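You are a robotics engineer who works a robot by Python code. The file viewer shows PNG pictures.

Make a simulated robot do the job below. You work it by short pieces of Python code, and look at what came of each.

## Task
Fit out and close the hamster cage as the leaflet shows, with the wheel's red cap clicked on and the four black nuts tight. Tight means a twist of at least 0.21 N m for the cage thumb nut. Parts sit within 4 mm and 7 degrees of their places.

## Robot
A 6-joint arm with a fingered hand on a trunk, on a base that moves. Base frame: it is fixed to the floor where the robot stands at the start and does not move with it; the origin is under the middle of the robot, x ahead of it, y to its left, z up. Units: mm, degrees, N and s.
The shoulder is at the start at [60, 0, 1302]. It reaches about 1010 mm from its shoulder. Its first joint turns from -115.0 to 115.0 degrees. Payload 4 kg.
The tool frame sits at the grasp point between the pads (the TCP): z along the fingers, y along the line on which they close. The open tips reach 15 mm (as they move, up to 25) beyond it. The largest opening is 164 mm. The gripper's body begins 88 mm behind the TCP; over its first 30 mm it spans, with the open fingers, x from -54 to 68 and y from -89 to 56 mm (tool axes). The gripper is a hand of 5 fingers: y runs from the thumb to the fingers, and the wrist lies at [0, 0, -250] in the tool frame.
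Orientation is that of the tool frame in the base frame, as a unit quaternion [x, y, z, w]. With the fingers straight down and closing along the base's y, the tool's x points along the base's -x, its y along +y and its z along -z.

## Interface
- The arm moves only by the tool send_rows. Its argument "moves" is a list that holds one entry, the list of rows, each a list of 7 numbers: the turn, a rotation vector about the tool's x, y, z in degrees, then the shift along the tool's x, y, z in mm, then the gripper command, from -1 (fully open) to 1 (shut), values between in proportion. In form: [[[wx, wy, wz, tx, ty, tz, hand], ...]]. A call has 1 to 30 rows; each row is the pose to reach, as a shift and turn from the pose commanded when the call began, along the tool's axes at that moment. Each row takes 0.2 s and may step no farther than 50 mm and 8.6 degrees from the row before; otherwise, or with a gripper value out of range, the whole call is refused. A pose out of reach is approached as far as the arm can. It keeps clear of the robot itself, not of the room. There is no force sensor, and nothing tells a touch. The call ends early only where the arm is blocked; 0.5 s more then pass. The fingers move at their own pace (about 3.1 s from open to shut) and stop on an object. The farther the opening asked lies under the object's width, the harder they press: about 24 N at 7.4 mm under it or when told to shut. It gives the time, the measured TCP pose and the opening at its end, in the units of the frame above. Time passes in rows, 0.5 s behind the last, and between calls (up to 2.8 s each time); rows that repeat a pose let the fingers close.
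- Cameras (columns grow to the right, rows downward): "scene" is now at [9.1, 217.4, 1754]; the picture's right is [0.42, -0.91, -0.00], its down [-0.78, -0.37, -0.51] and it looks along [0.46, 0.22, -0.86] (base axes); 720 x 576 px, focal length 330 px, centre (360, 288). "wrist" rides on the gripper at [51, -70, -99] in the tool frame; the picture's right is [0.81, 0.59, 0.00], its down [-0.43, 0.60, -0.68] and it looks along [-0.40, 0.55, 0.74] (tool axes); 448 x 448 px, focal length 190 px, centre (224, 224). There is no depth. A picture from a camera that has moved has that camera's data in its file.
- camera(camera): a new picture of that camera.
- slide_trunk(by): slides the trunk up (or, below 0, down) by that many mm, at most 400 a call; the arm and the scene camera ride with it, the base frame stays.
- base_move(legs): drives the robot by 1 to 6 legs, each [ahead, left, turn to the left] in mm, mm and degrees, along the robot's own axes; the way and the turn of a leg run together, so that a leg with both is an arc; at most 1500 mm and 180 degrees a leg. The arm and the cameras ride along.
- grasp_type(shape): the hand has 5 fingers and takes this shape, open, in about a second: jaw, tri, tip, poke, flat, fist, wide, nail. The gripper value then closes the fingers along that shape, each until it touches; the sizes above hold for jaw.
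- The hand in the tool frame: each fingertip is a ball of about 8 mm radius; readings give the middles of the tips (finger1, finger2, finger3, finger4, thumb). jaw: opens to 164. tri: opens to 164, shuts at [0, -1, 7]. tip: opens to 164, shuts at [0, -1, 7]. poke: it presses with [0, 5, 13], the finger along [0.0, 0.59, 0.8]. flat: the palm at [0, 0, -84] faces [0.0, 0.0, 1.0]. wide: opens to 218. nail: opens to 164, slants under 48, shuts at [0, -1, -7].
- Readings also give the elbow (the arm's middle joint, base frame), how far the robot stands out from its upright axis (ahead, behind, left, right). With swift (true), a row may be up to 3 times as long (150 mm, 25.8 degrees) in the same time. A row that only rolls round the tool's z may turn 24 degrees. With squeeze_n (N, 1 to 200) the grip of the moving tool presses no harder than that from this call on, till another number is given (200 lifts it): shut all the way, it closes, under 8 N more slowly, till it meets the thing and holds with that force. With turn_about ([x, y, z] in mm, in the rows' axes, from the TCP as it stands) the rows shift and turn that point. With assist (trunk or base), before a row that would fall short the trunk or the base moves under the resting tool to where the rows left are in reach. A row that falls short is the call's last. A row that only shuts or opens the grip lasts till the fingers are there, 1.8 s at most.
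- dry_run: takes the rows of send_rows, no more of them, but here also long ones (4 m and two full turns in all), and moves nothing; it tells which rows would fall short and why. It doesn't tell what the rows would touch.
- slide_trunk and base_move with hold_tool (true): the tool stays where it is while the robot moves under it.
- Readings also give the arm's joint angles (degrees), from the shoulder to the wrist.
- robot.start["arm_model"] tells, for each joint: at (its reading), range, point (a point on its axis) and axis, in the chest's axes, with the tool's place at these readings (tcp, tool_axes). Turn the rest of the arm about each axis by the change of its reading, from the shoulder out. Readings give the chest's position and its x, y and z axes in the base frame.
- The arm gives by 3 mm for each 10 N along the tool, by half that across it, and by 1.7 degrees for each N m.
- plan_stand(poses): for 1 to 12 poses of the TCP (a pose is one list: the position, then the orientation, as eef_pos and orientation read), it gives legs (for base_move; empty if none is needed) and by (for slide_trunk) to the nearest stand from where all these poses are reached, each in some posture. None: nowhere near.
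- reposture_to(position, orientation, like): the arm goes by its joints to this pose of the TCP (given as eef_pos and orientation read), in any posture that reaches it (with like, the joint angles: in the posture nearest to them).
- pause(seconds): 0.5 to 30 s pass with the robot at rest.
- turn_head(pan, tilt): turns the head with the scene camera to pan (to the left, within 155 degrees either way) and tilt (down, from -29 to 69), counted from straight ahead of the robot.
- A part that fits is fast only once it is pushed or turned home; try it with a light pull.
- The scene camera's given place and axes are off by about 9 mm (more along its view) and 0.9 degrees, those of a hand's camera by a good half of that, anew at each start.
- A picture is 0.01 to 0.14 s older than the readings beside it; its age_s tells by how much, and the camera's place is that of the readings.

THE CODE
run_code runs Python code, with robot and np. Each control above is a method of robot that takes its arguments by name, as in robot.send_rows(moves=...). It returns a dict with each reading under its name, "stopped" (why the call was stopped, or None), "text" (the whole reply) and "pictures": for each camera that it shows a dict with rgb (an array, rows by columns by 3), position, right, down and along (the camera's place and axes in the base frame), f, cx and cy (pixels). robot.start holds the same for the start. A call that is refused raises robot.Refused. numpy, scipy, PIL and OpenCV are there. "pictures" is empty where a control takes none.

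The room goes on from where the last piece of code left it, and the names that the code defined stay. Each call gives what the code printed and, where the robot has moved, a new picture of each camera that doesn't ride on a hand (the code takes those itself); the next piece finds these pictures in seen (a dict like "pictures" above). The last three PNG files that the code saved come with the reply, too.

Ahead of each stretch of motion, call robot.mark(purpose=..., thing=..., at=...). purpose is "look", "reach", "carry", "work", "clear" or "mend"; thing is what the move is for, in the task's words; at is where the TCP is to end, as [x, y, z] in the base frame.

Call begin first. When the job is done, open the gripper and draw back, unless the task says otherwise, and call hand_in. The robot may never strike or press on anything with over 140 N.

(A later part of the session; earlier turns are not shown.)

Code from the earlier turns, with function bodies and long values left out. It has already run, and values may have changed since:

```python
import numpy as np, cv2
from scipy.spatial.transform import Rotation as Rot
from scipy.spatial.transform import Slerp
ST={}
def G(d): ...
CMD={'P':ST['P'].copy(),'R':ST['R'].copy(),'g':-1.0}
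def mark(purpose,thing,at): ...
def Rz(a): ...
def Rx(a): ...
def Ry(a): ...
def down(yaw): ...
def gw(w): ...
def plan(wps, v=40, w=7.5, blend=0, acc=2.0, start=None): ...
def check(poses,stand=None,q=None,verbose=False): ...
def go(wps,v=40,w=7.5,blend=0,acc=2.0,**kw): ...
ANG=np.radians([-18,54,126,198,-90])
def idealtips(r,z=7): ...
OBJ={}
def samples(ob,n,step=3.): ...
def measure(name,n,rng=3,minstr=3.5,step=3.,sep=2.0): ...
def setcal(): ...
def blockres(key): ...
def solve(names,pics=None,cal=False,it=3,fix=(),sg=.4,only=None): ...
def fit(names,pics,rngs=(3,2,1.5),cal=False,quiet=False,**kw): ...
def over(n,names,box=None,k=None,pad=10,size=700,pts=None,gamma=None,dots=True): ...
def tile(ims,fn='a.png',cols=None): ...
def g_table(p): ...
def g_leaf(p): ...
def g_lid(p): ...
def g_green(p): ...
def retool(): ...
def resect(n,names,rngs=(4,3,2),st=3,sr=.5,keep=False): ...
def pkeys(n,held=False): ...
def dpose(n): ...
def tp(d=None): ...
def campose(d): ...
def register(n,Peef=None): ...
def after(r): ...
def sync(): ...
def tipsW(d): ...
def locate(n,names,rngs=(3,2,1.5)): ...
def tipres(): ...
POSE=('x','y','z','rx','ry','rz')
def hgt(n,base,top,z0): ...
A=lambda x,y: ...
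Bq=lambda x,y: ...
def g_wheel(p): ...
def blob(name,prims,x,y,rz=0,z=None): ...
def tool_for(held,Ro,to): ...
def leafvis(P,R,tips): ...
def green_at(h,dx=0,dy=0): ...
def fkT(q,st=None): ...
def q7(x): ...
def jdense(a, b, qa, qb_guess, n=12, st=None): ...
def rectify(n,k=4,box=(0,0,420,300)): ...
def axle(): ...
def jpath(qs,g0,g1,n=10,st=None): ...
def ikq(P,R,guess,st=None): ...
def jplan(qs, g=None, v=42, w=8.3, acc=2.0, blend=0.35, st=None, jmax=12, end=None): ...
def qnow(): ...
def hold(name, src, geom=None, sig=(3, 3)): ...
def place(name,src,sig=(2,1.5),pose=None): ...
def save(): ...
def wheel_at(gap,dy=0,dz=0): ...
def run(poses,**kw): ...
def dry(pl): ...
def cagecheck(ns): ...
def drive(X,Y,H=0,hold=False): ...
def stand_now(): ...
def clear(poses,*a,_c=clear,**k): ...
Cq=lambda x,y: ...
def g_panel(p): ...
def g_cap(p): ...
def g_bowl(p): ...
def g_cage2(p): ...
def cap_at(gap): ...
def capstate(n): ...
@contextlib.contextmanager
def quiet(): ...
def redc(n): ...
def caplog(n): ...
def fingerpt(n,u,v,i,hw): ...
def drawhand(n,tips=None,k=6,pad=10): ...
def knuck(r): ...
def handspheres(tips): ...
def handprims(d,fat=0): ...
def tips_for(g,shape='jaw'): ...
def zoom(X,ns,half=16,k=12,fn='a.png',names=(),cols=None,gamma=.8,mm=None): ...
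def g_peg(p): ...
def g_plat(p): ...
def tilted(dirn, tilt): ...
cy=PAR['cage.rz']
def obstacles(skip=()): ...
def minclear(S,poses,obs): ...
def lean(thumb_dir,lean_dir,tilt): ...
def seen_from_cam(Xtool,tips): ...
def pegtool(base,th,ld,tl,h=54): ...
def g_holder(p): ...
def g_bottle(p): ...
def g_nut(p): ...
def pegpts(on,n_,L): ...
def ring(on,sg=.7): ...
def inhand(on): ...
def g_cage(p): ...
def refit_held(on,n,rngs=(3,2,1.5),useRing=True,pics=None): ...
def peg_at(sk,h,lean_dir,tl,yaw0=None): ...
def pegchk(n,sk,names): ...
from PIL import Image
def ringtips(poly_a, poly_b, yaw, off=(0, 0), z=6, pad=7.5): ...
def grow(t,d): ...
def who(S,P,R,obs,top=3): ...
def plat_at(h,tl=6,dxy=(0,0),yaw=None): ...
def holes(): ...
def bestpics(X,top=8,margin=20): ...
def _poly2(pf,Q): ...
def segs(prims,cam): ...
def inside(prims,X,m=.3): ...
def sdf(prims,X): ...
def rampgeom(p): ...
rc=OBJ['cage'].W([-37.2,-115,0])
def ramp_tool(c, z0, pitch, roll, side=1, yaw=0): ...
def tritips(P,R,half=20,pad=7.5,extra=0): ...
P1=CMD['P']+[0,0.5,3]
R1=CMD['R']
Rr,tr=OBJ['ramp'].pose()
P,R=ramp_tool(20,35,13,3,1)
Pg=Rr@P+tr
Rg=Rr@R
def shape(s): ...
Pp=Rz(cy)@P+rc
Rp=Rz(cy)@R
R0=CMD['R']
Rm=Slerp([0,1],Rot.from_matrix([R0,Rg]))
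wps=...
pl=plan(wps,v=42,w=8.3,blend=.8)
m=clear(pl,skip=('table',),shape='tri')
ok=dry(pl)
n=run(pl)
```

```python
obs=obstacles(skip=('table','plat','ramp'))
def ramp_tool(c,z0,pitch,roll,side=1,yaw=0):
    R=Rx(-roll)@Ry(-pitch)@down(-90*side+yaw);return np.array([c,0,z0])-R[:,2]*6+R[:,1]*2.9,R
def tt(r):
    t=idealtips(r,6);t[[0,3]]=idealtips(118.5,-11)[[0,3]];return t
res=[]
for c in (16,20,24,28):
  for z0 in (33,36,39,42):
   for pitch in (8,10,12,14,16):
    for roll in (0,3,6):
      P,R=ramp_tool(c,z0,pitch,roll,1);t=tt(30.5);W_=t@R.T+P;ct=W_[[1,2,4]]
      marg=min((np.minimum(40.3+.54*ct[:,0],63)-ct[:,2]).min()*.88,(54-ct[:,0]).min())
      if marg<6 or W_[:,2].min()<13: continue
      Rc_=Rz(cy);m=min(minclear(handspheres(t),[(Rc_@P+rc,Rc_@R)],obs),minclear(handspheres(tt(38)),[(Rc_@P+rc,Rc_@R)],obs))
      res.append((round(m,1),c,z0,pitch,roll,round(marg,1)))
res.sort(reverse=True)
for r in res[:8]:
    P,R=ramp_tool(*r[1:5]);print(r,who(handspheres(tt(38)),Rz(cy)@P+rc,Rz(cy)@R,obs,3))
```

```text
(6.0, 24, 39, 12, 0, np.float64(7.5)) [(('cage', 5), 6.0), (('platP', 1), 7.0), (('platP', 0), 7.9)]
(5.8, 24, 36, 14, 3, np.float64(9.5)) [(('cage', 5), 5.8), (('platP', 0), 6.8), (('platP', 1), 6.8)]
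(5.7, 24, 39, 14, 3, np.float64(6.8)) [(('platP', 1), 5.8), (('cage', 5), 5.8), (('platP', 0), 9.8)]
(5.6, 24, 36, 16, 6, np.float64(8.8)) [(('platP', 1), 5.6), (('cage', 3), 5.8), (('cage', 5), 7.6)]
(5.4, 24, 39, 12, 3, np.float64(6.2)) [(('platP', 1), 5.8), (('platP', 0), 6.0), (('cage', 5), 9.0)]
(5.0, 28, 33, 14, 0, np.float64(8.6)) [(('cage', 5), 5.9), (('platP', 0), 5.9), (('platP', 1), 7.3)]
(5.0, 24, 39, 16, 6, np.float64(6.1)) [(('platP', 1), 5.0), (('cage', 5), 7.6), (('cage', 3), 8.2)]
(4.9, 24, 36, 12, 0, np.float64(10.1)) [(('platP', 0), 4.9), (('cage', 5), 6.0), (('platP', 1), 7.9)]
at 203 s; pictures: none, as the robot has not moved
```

```python
Rr,tr=OBJ['ramp'].pose()
P,R=ramp_tool(23,38,12.5,1.5);Pg=Rr@P+tr;Rg=Rr@R
dev=tp()[0]-CMD['P'];print(dev)
pl=plan([(Pg-dev*[.7,.7,1],Rg,gw(66))],v=16)
m=clear(pl,skip=('table',),shape='tri')
n=run(pl);locate(n,['ramp','lid'])
print('off',tp()[0]-Pg,(tipsW('w%d'%n)-tr)@Rr)
if np.abs(tp()[0]-Pg).max()<3:
    n=run([(CMD['P'],CMD['R'],gw(w_)) for w_ in (58,51,46,42,39,37,36)],squeeze_n=20)
    print(ST['tips'])
tile([over('w%d'%n,['ramp'],(100,80,380,360),3,gamma=.8),over('s%d'%n,['ramp'],(90,300,250,460),5,gamma=.8)])
```

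```text
[-2.11 -0.95  0.62]
clear: ramp/f2 8.4@3.5, ramp/f3 8.8@3.5, ramp/th 12.2@5
pic 89 t 204.7 stopped None P [637.16 478.95 786.85] err [-2.63 -1.81  3.44] rot err [-0.11 -0.25  0.21] w 64.7 q [-56.6  27.3   0.  109.  -17.3  37.5 151.5] chest [ 246.23   55.39 1001.1 ]
w89 dp [-1.06  0.3  -1.04 -0.03  0.02 -0.08] sd [0.08 0.22 0.26] {'ramp': (104, 0.29), 'lid': (41, 0.28)} tool [636.11 479.25 785.81]
off [-2.22 -0.85  1.78] [[126.84  35.37  79.61]
 [ 44.39 -36.27  44.3 ]
 [ -2.56 -36.65  34.75]
 [-93.01  33.35  30.38]
 [ 20.81  37.44  38.71]]
pic 90 t 207.7 stopped None P [637.21 478.93 786.94] err [-2.59 -1.84  3.53] rot err [-0.1  -0.25  0.22] w 44.9 q [-56.6  27.3   0.  109.  -17.3  37.5 151.4] chest [ 246.31   55.32 1001.1 ]
[[ 89.2 -28.8   5.1]
 [ 14.9  23.8   5.2]
 [-15.   21.7   4.9]
 [-99.3 -31.8  -0.3]
 [  0.  -27.6   5.5]]
a.png [(840, 840), (800, 800)]
at 208 s; pictures: scene, a.png
```

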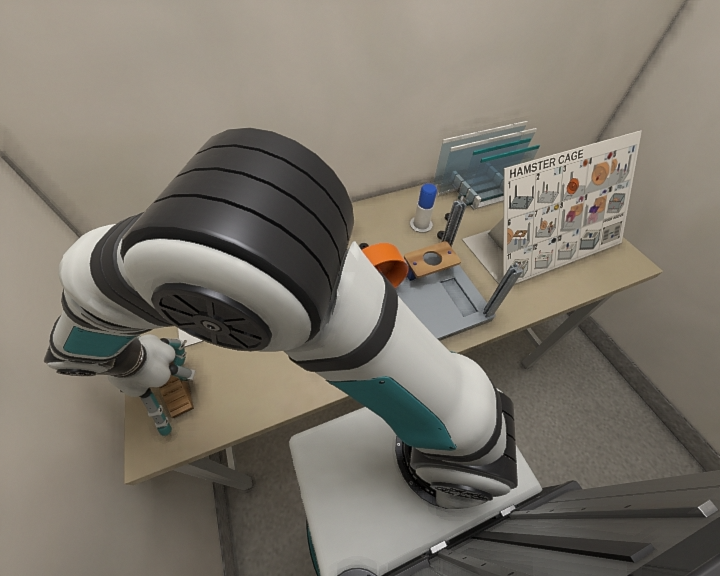

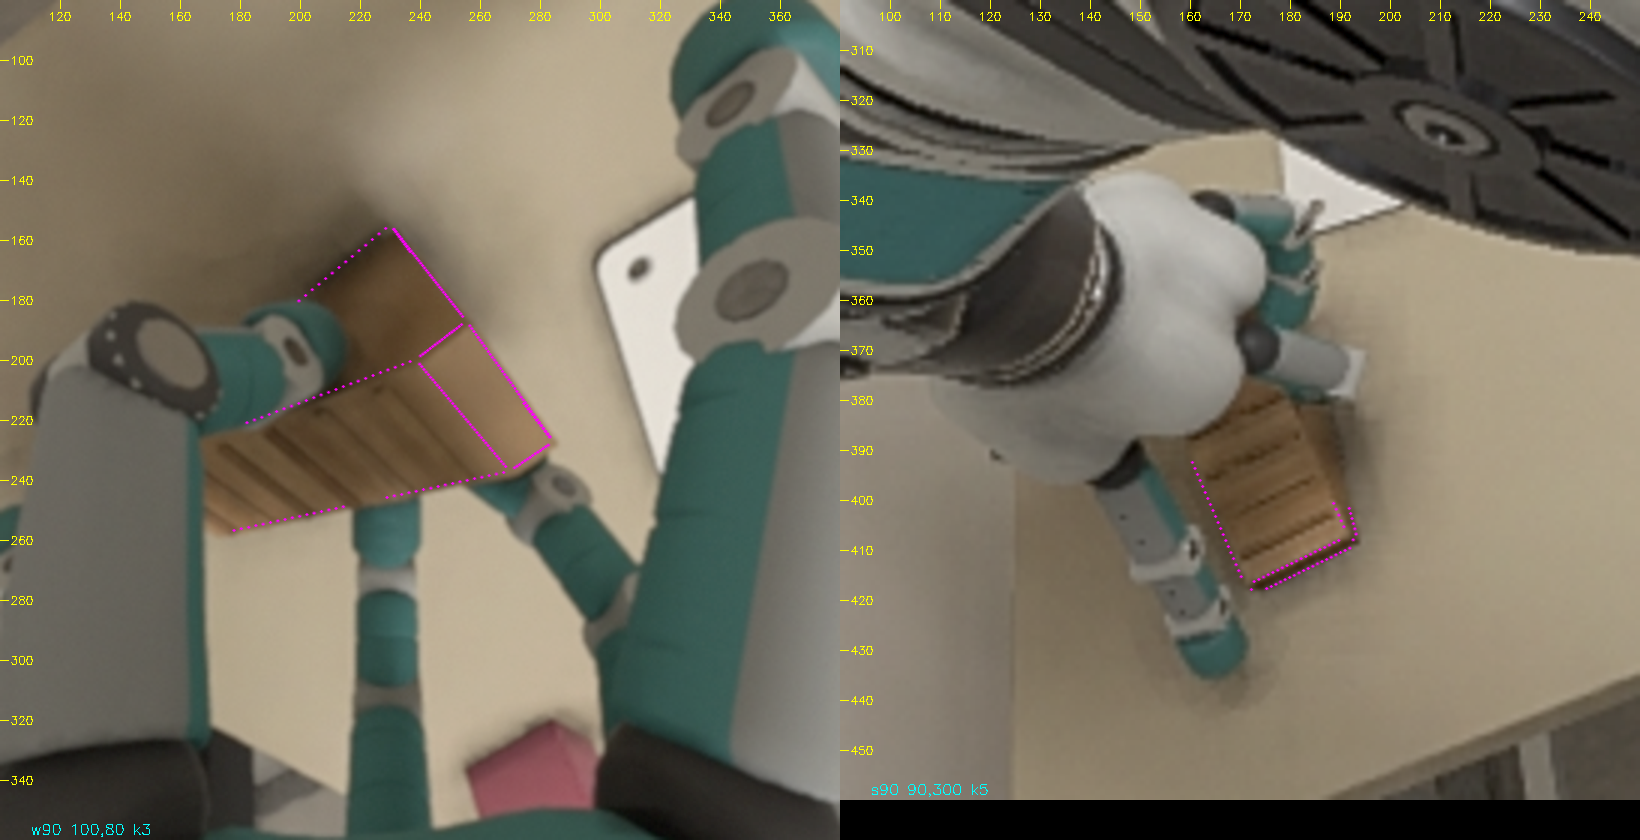

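```python
r=robot.camera(camera='wrist');print(r['text'])
```

```text
taken
at 208 s; pictures: none, as the robot has not moved
```

```python
r=robot.dry_run(moves=[[[0,0,0,0,0,-1,CMD['g']]]]);print(r['text'])
w=robot.camera(camera='wrist')['pictures']['wrist']['rgb']
tile([np.array(Image.fromarray(G('w90')['rgb']).resize((672,672))),np.array(Image.fromarray(w).resize((672,672)))])
```

```text
every row is in reach
fingertips at the last pose, as now bent (base frame): [[232.0, 859.0, 800.0], [221.0, 770.0, 785.0], [201.0, 749.0, 779.0], [105.0, 723.0, 764.0], [174.0, 794.0, 781.0]]
a.png [(672, 672), (672, 672)]
at 208 s; pictures: scene, a.png
```

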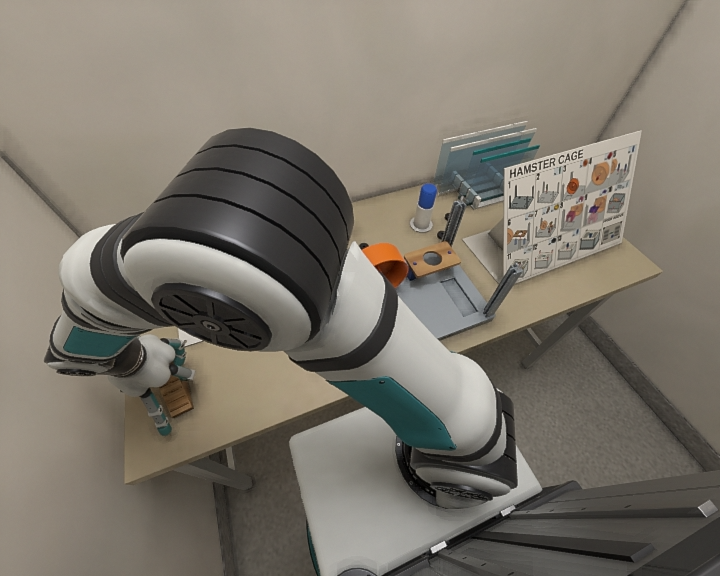

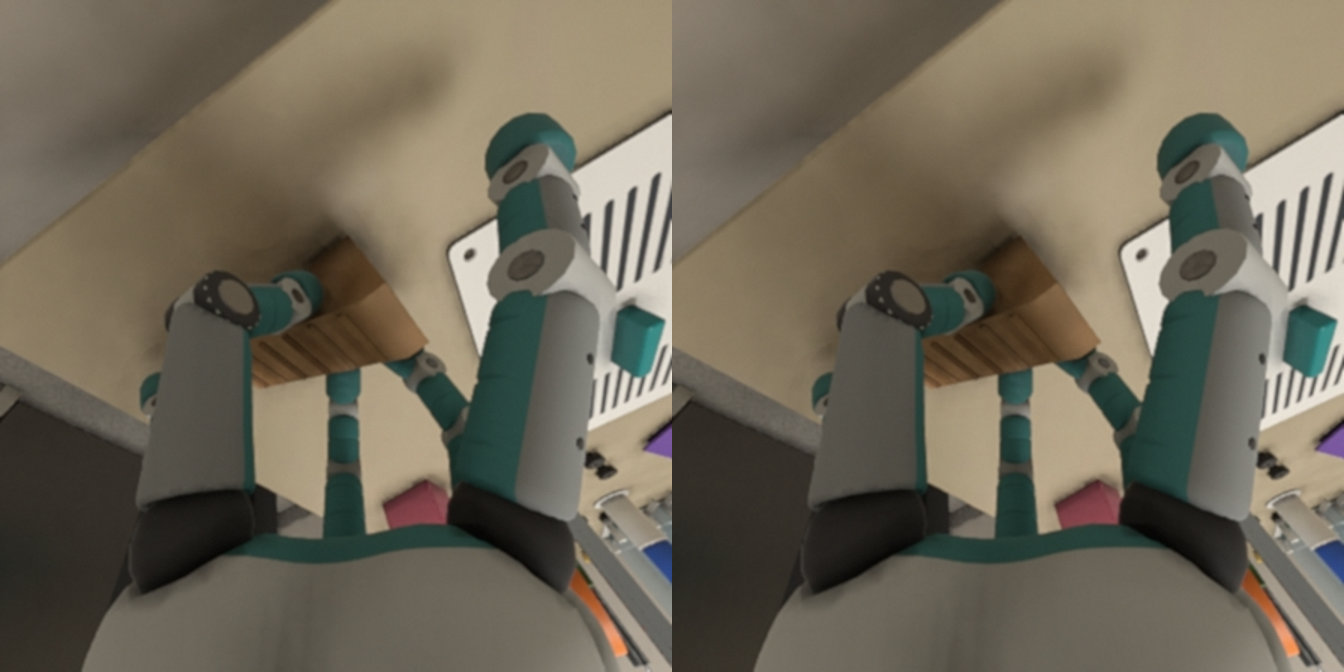

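```python
locate(90,['lid'])
OBJ['ramp'].pics=[0,999]
hold('rampH','ramp',sig=(2,1.5))
fit(['rampH'],['w90','s90'],(2,1.5),only=POSE);inhand('rampH')
Pp,Rp=tool_for('rampH',Rz(cy),rc)
tw=ST['tips']@Rp.T+Pp;print(tw)
hc=OBJ['platP'].W([0,0,8]);print('f1 rel hole centre',tw[0]-hc)
S=handspheres(ST['tips']);X=S[:,:3]@Rp.T+Pp
def platd(X):
    R,t=OBJ['platP'].pose();x=(X-t)@R;q2=np.maximum(np.abs(x[:,:2])-[37.65,61.9],0);d2=np.maximum(np.hypot(*q2.T),24-np.hypot(x[:,0],x[:,1]));dz=np.maximum(np.abs(x[:,2]-4)-4,0);return np.hypot(np.maximum(d2,0),dz)
d=platd(X)-S[:,3];print([(int(l),round(d[S[:,4]==l].min(),1)) for l in (0,1,4)])
print(who(S,Pp,Rp,[o for o in obs if o[0]!='platP'],4))
```

```text
w90 dp [-1.25 -0.62 -0.74  0.05  0.03 -0.03] sd [0.19 0.28 0.4 ] {'lid': (46, 0.06)} tool [635.96 478.31 786.2 ]
rampH {'x': '-29.21+-0.17', 'y': '-4.60+-0.29', 'z': '39.51+-0.24', 'rx': '0.02+-0.27', 'ry': '0.03+-0.17', 'rz': '-0.24+-0.17', 'a': np.float64(54.09), 'b': np.float64(19.89), 'h': np.float64(63.16), 'f': np.float64(11.82), 'h0': np.float64(11.13)}
rampH     {'w90': (100, 0.21), 's90': (26, 0.09)}
rampH world origin [615.88 478.72 741.12] axis [-0.  0.  1.] tilt from vertical 0.0 | in tool [-29.21  -4.6   39.51] axis [ 0.22  0.03 -0.98] tilt 12.8
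[[ 713.96 -163.61  813.4 ]
 [ 642.21 -217.59  798.41]
 [ 612.95 -216.06  792.09]
 [ 528.87 -164.06  777.2 ]
 [ 627.06 -166.51  793.46]]
f1 rel hole centre [13.32 -8.86 -5.05]
[(0, np.float64(-2.4)), (1, np.float64(9.4)), (4, np.float64(30.0))]
[(('cage', 5), 3.4), (('cage', 3), 7.2), (('cage', 12), 18.4), (('cage', 6), 18.6)]
at 208 s; pictures: none, as the robot has not moved
```

```python
rc[2]=761.5-6
def ramp_at(h,dx=0,dy=0): return tool_for('rampH',Rz(cy),rc+[dx,dy,h])
Ph,Rh=ramp_at(32,-2,2)
sync();P0=CMD['P'].copy();R0=CMD['R'];Rm=Slerp([0,1],Rot.from_matrix([R0,Rh]))
wps=[(P0+[0,0,50],R0,None,.5),(np.array([635,380,960]),Rm(.2).as_matrix()),(np.array([640,170,1030]),Rm(.5).as_matrix()),(np.array([635,-90,1030]),Rm(.9).as_matrix()),(Ph+[0,22,130],Rh),(Ph+[0,10,45],Rh,None,.7),(Ph,Rh,None,.4)]
pl=plan(wps,v=42,blend=.8)
m=clear(pl,held='rampH',tips=ST['tips'],skip=('table',));ok=dry(pl[:30]);check(pl)
```

```text
clear: platP/held 4.9@24.5, cage/palm 5.5@27, cage/held 11.4@27, studs/palm 14.0@27, cage/k3 16.4@26.5, platP/f2 17.5@27, platP/f1 20.4@27, cage/f3 20.9@27
dry: ['would fall short: row 12, 13, 14, 15, 16, 17, 18, 19, 20, 21, 22, 23, 24, 25, 26, 27, 28 (row 12: joint 2 at its end (1 is at the shoulder); short by 22.0 mm and 0.0 degrees; another posture of the arm reaches the last pose; with assist the robot looks for a place from which the rows are in reach)']
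28 rows; max err 30.7 qmin [-56.72 -18.   108.41 -17.14  32.28  35.46] qmax [ 42.42  27.03 134.85  14.06  68.08 151.19] max step 8.810566631523145 end [ 42.42   3.32 134.85  14.06  32.28  35.46]
at 208 s; pictures: scene
```

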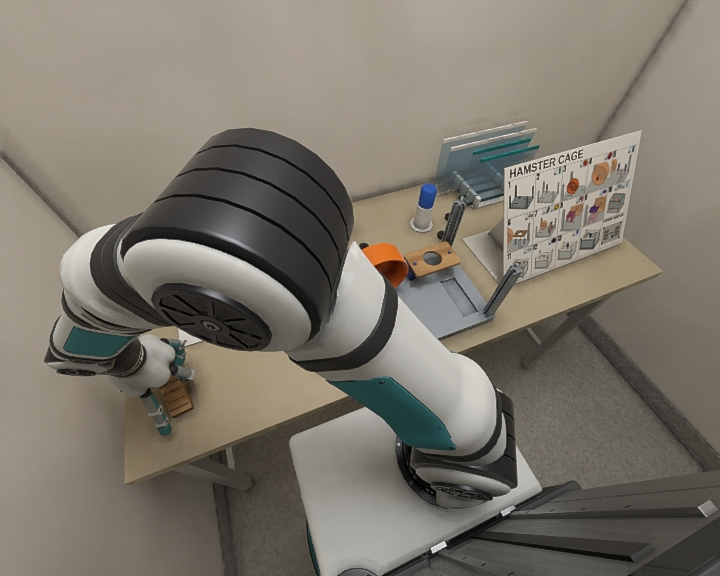

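```python
wps=[(P0+[0,0,50],R0,None,.5),(np.array([680,380,950]),Rm(.2).as_matrix()),(np.array([750,170,1025]),Rm(.5).as_matrix()),(np.array([730,-70,1025]),Rm(.9).as_matrix()),(Ph+[8,22,150],Rh),(Ph+[0,10,45],Rh,None,.7),(Ph,Rh,None,.4)]
pl=plan(wps,v=44,blend=.8)
m=clear(pl,held='rampH',tips=ST['tips'],skip=('table',));ok=dry(pl[:30]);check(pl)
if ok and m>3.5 and len(pl)<=30:
    mark('carry','ramp',ramp_at(0)[0])
    n=run(pl,squeeze_n=12);print(ST['tips'])
    locate(n,['cage','platP'])
    fit(['rampH'],['w%d'%n],(2,1.5),only=POSE);inhand('rampH')
    tile([over('w%d'%n,['rampH','cage','platP'],(100,80,380,360),3,gamma=.8),over('s%d'%n,['rampH','cage'],(390,200,530,340),6,gamma=.8)])
```

```text
clear: platP/held 4.9@25.5, cage/palm 5.5@28, cage/held 11.4@28, studs/palm 14.0@28, cage/k3 16.4@27.5, platP/f2 17.5@28, platP/f1 20.4@28, cage/f3 20.9@28
dry: ['every row is in reach']
29 rows; max err 0.0 qmin [-56.72 -11.8  108.35 -17.14  32.28  35.46] qmax [ 42.42  27.03 134.85  14.06  59.73 151.2 ] max step 6.839923668473837 end [ 42.42   3.32 134.85  14.06  32.28  35.46]
pic 91 t 213.9 stopped None P [ 625.99 -190.55  829.13] err [ 1.78  1.42 -3.44] rot err [ 0.43 -0.01  0.  ] w 44.9 q [ 42.3   3.7   0.  135.   14.6  32.1  35.3] chest [ 245.87   52.72 1001.3 ]
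[[ 89.2 -28.8   5.1]
 [ 18.3  21.4   5.6]
 [-15.9  21.6   5.7]
 [-88.8 -29.7   5.1]
 [ -0.2 -29.5   5.8]]
w91 dp [-0.79  0.67 -0.04  0.03 -0.04 -0.09] sd [0.05 0.06 0.1 ] {'cage': (86, 0.21), 'platP': (171, 0.49)} tool [ 625.2  -189.87  829.09]
rampH {'x': '-27.89+-0.21', 'y': '-5.17+-0.23', 'z': '40.87+-0.31', 'rx': '-0.41+-0.18', 'ry': '1.19+-0.22', 'rz': '-0.60+-0.21', 'a': np.float64(54.09), 'b': np.float64(19.89), 'h': np.float64(63.16), 'f': np.float64(11.82), 'h0': np.float64(11.13)}
rampH     {'w91': (120, 0.24)}
rampH world origin [ 606.96 -185.8   782.98] axis [-0.02  0.    1.  ] tilt from vertical 1.2 | in tool [-27.89  -5.17  40.87] axis [ 0.2   0.02 -0.98] tilt 11.6
a.png [(840, 840), (840, 840)]
at 214 s; pictures: scene, a.png
```

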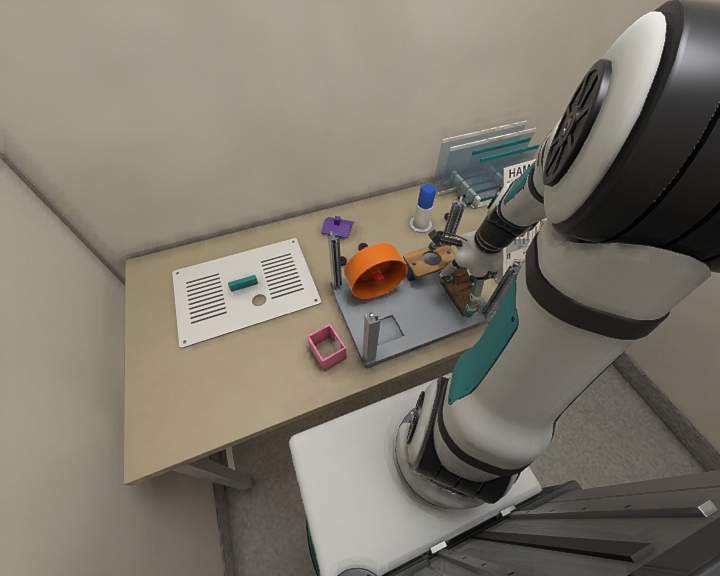

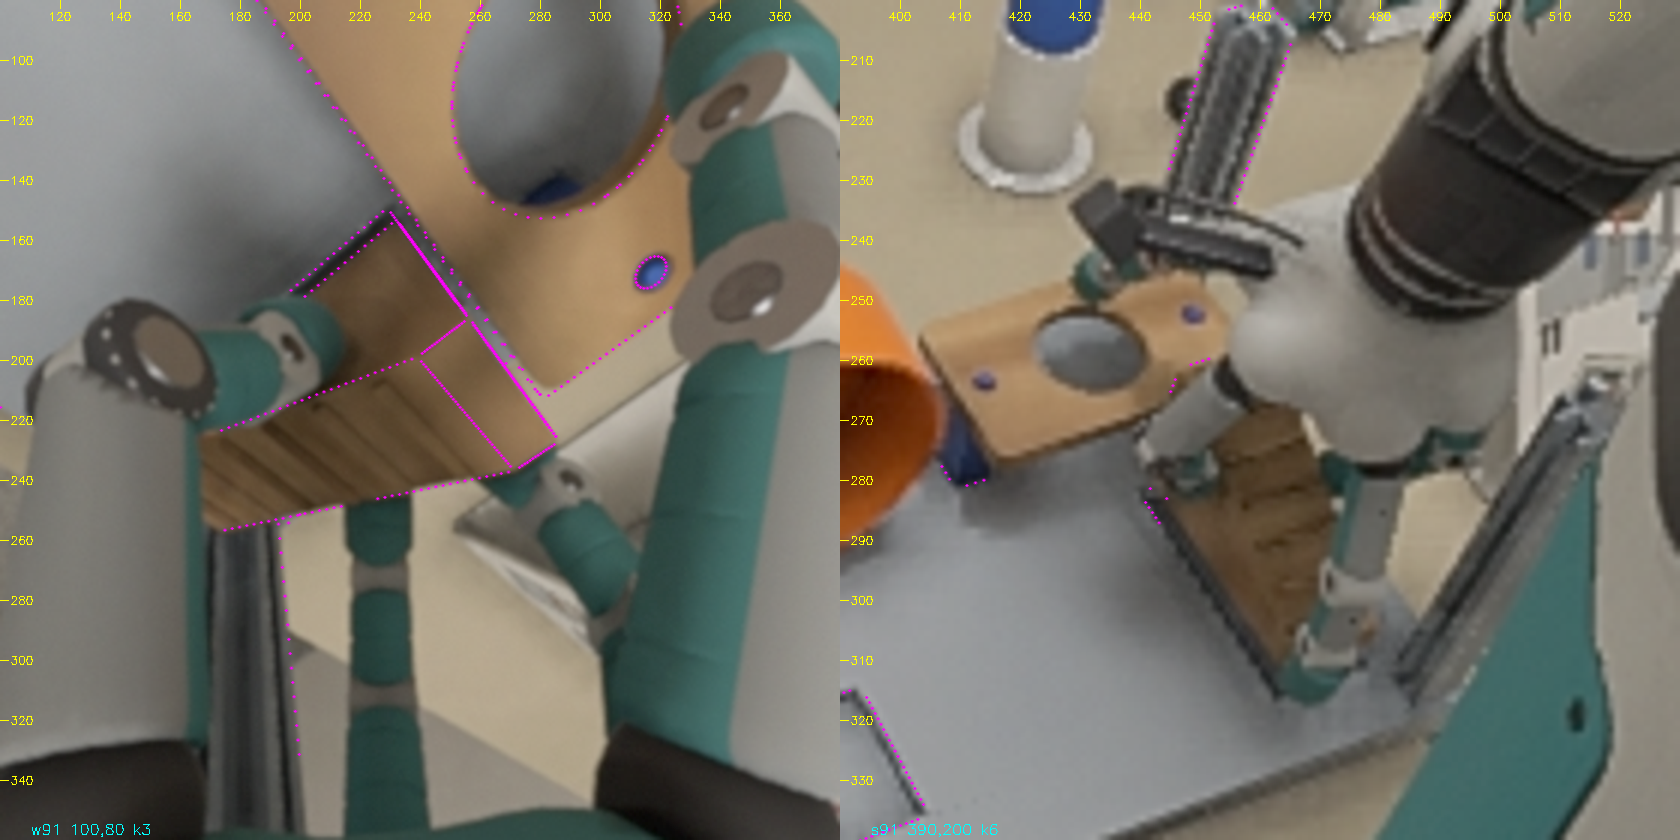

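```python
locate('s91',['cage'])
print(OBJ['rampH'].W([0,0,0])-rc, tp()[0]-CMD['P'])
def ramp_at(h,dx=0,dy=0,pitch=0): 
    Ro=Rz(cy)@Ry(-pitch);return tool_for('rampH',Ro,rc+[dx,dy,h]+Rz(cy)@np.array([-54,0,0])-Ro@np.array([-54,0,0]))
for pitch in (0,1.2,2.5):
  for h in (0,2,4):
    P,R=ramp_at(h,pitch=pitch);row=[]
    for r,z in ((94,5.1),(99,2.5),(104,-.3),(110,-4),(118,-11)):
        x=R@np.array([r*np.cos(ANG[0]),r*np.sin(ANG[0]),z])+P;row.append(round(float(platd(x[None])[0]-8.5),1))
    print(pitch,h,row,who(handspheres(ST['tips']),P,R,[o for o in obs if o[0]!='platP'],2))
```

```text
s91 dp [ 0.57 -0.3  -0.29 -0.01 -0.01 -0.04] sd [0.54 0.49 0.62] {'cage': (212, 0.11)} tool [ 625.2  -189.87  829.09]
[ 0.61  5.06 27.48] [ 0.99  2.09 -3.48]
0 0 [-1.3, -3.9, -5.7, -1.3, 7.1] [(('cage', 5), 3.8), (('cage', 3), 7.9)]
0 2 [-1.2, -3.8, -3.9, 0.7, 9.1] [(('cage', 5), 3.8), (('cage', 3), 9.9)]
0 4 [-1.2, -3.1, -1.9, 2.7, 11.1] [(('cage', 5), 3.8), (('cage', 3), 11.9)]
1.2 0 [-0.3, -2.3, -1.9, 2.3, 10.8] [(('cage', 5), 0.8), (('cage', 3), 7.6)]
1.2 2 [-0.3, -1.4, -0.1, 4.3, 12.8] [(('cage', 5), 0.8), (('cage', 3), 9.6)]
1.2 4 [0.1, -0.0, 1.8, 6.3, 14.8] [(('cage', 5), 0.8), (('cage', 3), 11.6)]
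2.5 0 [1.0, 0.7, 2.2, 6.2, 14.9] [(('cage', 5), -1.9), (('cage', 3), 7.2)]
2.5 2 [1.7, 2.1, 4.0, 8.2, 16.9] [(('cage', 5), -1.9), (('cage', 3), 9.2)]
2.5 4 [2.6, 3.7, 5.9, 10.2, 18.9] [(('cage', 5), -1.9), (('cage', 3), 11.2)]
at 214 s; pictures: none, as the robot has not moved
```

```python
P,R=ramp_at(9,.4,.7,.8)
n=go([(P+[-.8,-1.2,2],R,None)],v=7)
locate(n,['cage','platP']);print(OBJ['rampH'].W([0,0,0])-rc, tp()[0]-CMD['P'],ST['tips'].ravel())
tile([over('w%d'%n,['rampH','cage','platP'],(160,90,340,270),5,gamma=.8),over('s%d'%n,[],(425,255,505,335),11,gamma=.8)])
```

```text
pic 92 t 215.1 stopped None P [ 627.   -194.8   808.87] err [ 2.51  0.72 -4.36] rot err [0.15 0.16 0.24] w 44.3 q [ 42.6   7.2   0.  134.4  15.4  29.8  34. ] chest [ 245.88   52.58 1001.3 ]
w92 dp [-0.81 -0.04 -0.36 -0.03 -0.02 -0.  ] sd [0.05 0.05 0.09] {'cage': (89, 0.17), 'platP': (160, 0.4)} tool [ 626.2  -194.84  808.5 ]
[1.17 0.2  7.08] [ 1.7   0.68 -4.72] [ 89.2 -28.8   5.1  17.4  22.7   5.7 -15.9  21.6   5.7 -88.8 -29.7   5.1  -0.2 -29.5   5.8]
a.png [(900, 900), (880, 880)]
at 215 s; pictures: scene, a.png
```

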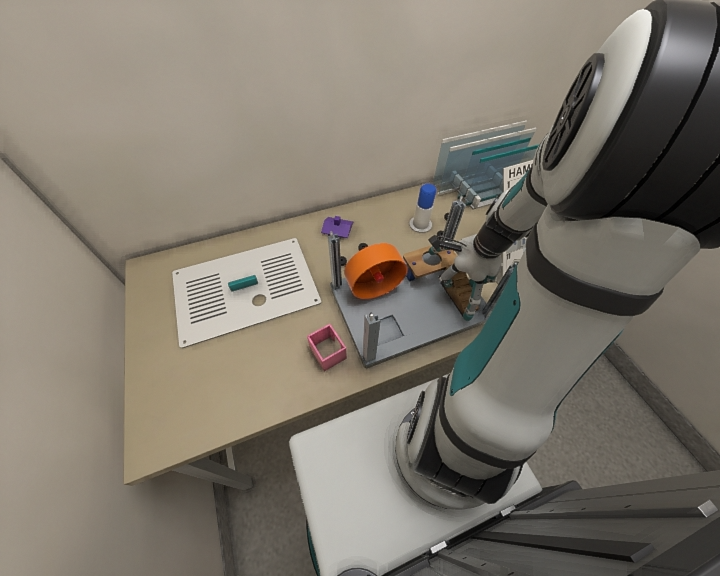

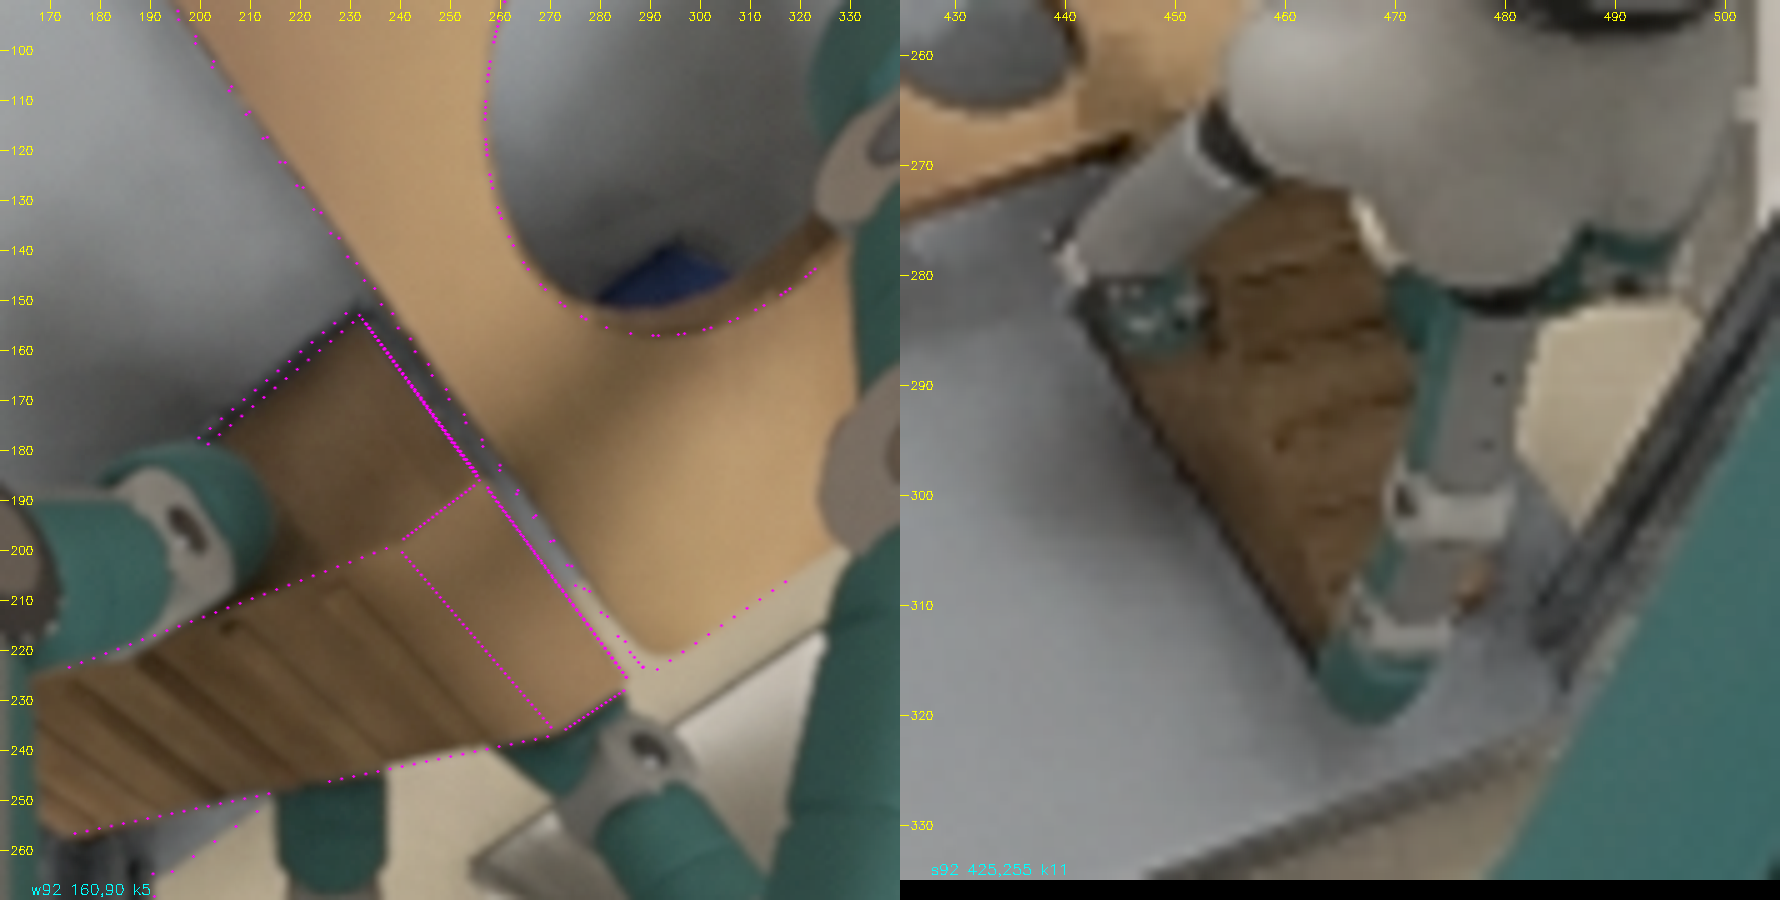

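```python
n=go([(CMD['P']+[-.8,0,-4.5],None,None)],v=4)
locate(n,['cage','platP']);print(OBJ['rampH'].W([0,0,0])-rc, tp()[0]-CMD['P'],ST['tips'].ravel())
tile([over('w%d'%n,['rampH','cage','platP'],(160,40,400,280),4,gamma=.8),over('s%d'%n,[],(425,255,505,335),11,gamma=.8)])
```

```text
pic 93 t 216.3 stopped None P [ 626.77 -195.49  806.19] err [ 3.08  0.03 -2.54] rot err [0.05 0.17 0.25] w 44.2 q [ 42.6   7.4   0.  134.8  15.8  29.1  33.6] chest [ 246.17   52.61 1001.3 ]
w93 dp [-1.64  0.64 -1.63 -0.08  0.   -0.01] sd [0.07 0.06 0.09] {'cage': (92, 0.24), 'platP': (58, 0.41)} tool [ 625.13 -194.84  804.56]
[0.07 0.07 3.14] [ 1.44  0.67 -4.17] [ 89.2 -28.8   5.1  17.4  22.    6.1 -15.8  22.2   5.7 -88.8 -29.7   5.1  -0.2 -29.5   5.8]
a.png [(960, 960), (880, 880)]
at 216 s; pictures: scene, a.png
```

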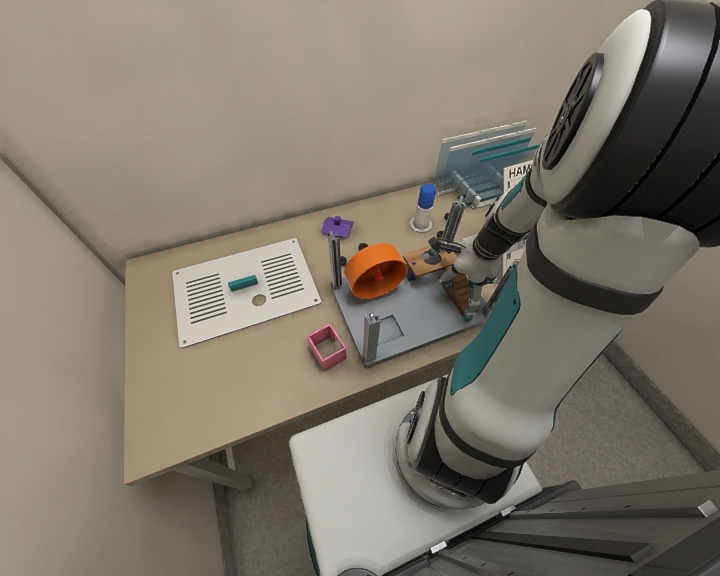

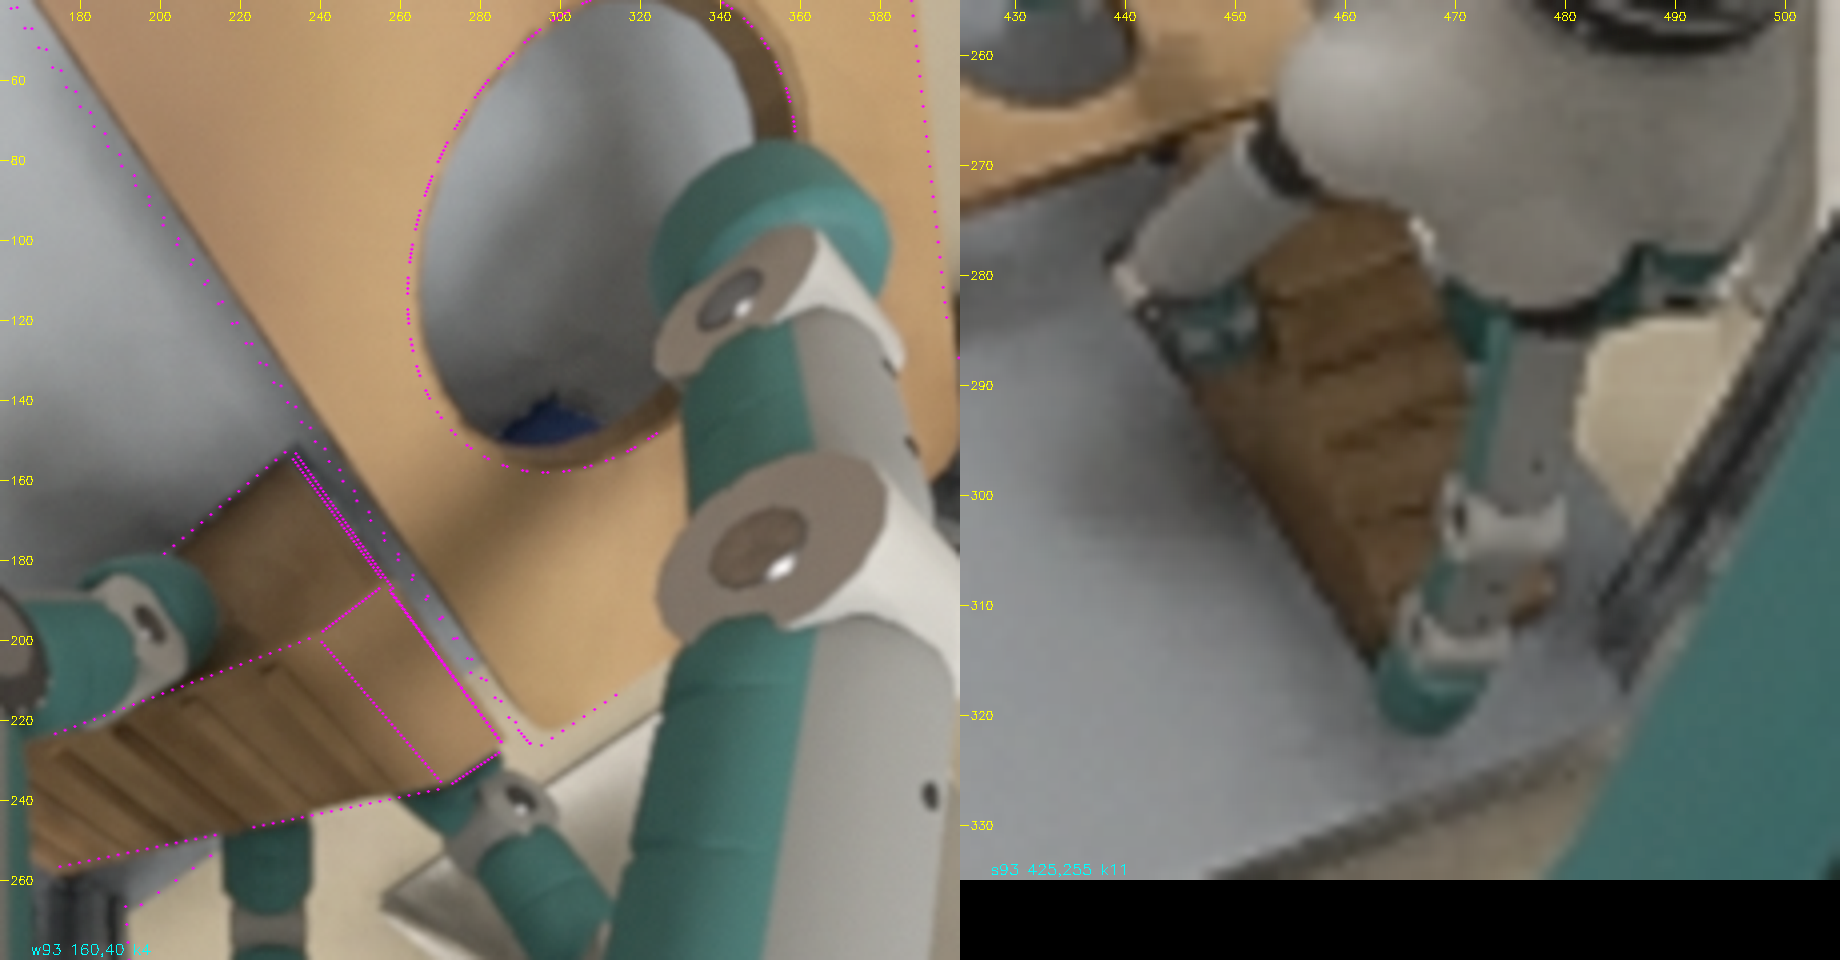

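```python
P1=CMD['P'].copy();R1=CMD['R']
pl=[(P1,R1,gw(48)),(P1,R1,gw(56)),(P1+[0,0,3],R1,gw(58))]
pl+=plan([(P1+[0,1,30],R1,gw(60),.5),(P1+[4,12,80],R1,None),(P1+[25,25,165],R1,gw(70))],v=38,start=pl[-1],blend=.6)
m=clear(pl[3:],skip=('table','platP','ramp'),shape='tri');ok=dry(pl)
if ok and m>1.5:
    mark('clear','ramp',pl[-1][0])
    n=run(pl)
    place('rampP','rampH',pose=(Rz(cy),rc));OBJ['rampH'].pics=[90,93];OBJ['rampP'].pics=[n,999]
    locate(n,['cage']);locate('s%d'%n,['cage'])
    fit(['platP','rampP'],['w%d'%n,'s%d'%n],(2,1.5),only=POSE)
    zoom(OBJ['rampP'].W([40,10,30]),['w%d'%n,'s%d'%n],half=60,k=7,mm=110,names=['platP','rampP'])
```

```text
clear: cage/palm 0.6@0, studs/palm 12.0@0, cage/k3 15.6@0.5, cage/f3 17.2@1, cage/wrist 18.4@0
dry: ['every row is in reach']
at 216 s; pictures: scene
```

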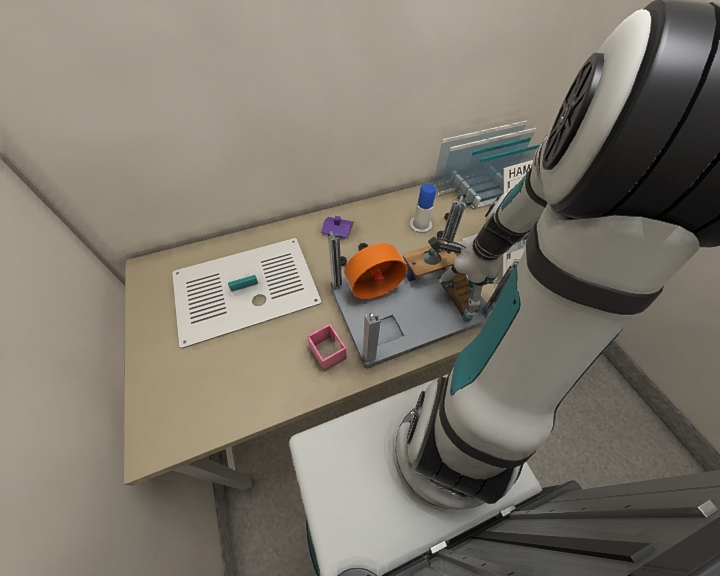

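```python
pl=[(P1,R1,gw(48)),(P1,R1,gw(56)),(P1+[0,0,3],R1,gw(58))]
pl+=plan([(P1+[2,1.5,30],R1,gw(60),.5),(P1+[6,12,80],R1,None),(P1+[25,25,165],R1,gw(70))],v=38,start=pl[-1],blend=.6)
m=clear(pl[3:],skip=('table','platP','ramp'),shape='tri');ok=dry(pl)
if ok and m>0.3:
    mark('clear','ramp',pl[-1][0])
    n=run(pl)
    place('rampP','rampH',pose=(Rz(cy),rc.copy()));OBJ['rampH'].pics=[90,93];OBJ['rampP'].pics=[n,999]
    locate(n,['cage']);locate('s%d'%n,['cage'])
    fit(['platP','rampP'],['w%d'%n,'s%d'%n],(2,1.5),only=POSE)
    zoom(OBJ['rampP'].W([40,10,30]),['w%d'%n,'s%d'%n],half=60,k=7,mm=110,names=['platP','rampP'])
```

```text
clear: cage/palm 0.8@0, studs/palm 12.3@0, cage/k3 16.0@0, cage/f3 17.7@0, cage/wrist 18.6@0
dry: ['every row is in reach']
pic 94 t 220.3 stopped None P [ 651.91 -171.86  969.46] err [ 3.21 -1.34 -4.27] rot err [0.09 0.17 0.23] w 69.8 q [ 37.2  -8.3   0.  124.2   8.2  54.2  48. ] chest [ 245.78   52.92 1001.3 ]
w94 dp [-1.24  0.95  0.78  0.01  0.    0.07] sd [0.17 0.21 0.2 ] {'cage': (266, 0.53)} tool [ 650.67 -170.91  970.24]
s94 dp [ 0.47 -0.15 -0.1  -0.01 -0.01 -0.06] sd [0.56 0.49 0.63] {'cage': (209, 0.11)} tool [ 650.67 -170.91  970.24]
platP {'x': '700.70+-0.13', 'y': '-155.41+-0.11', 'z': '810.47+-0.32', 'rx': '-0.47+-0.37', 'ry': '0.30+-0.59', 'rz': '-0.43+-0.17', 'a': np.float64(37.65), 'b': np.float64(61.87), 't': np.float64(8.08), 'r': np.float64(23.93), 'hx': np.float64(-0.32), 'h1': np.float64(48.7), 'h2': np.float64(-49.42), 'hr': np.float64(4.0)}
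platP     {'w94': (169, 0.23), 's94': (84, 0.17)}
rampP {'x': '607.00+-0.85', 'y': '-190.12+-0.77', 'z': '754.78+-0.92', 'rx': '-0.06+-0.72', 'ry': '-0.03+-0.76', 'rz': '-0.47+-0.65', 'a': np.float64(54.09), 'b': np.float64(19.89), 'h': np.float64(63.16), 'f': np.float64(11.82), 'h0': np.float64(11.13)}
rampP     {'w94': (34, 0.14), 's94': (17, 0.32)}
a.png [(710, 710), (801, 801)]
at 220 s; pictures: scene, a.png
```

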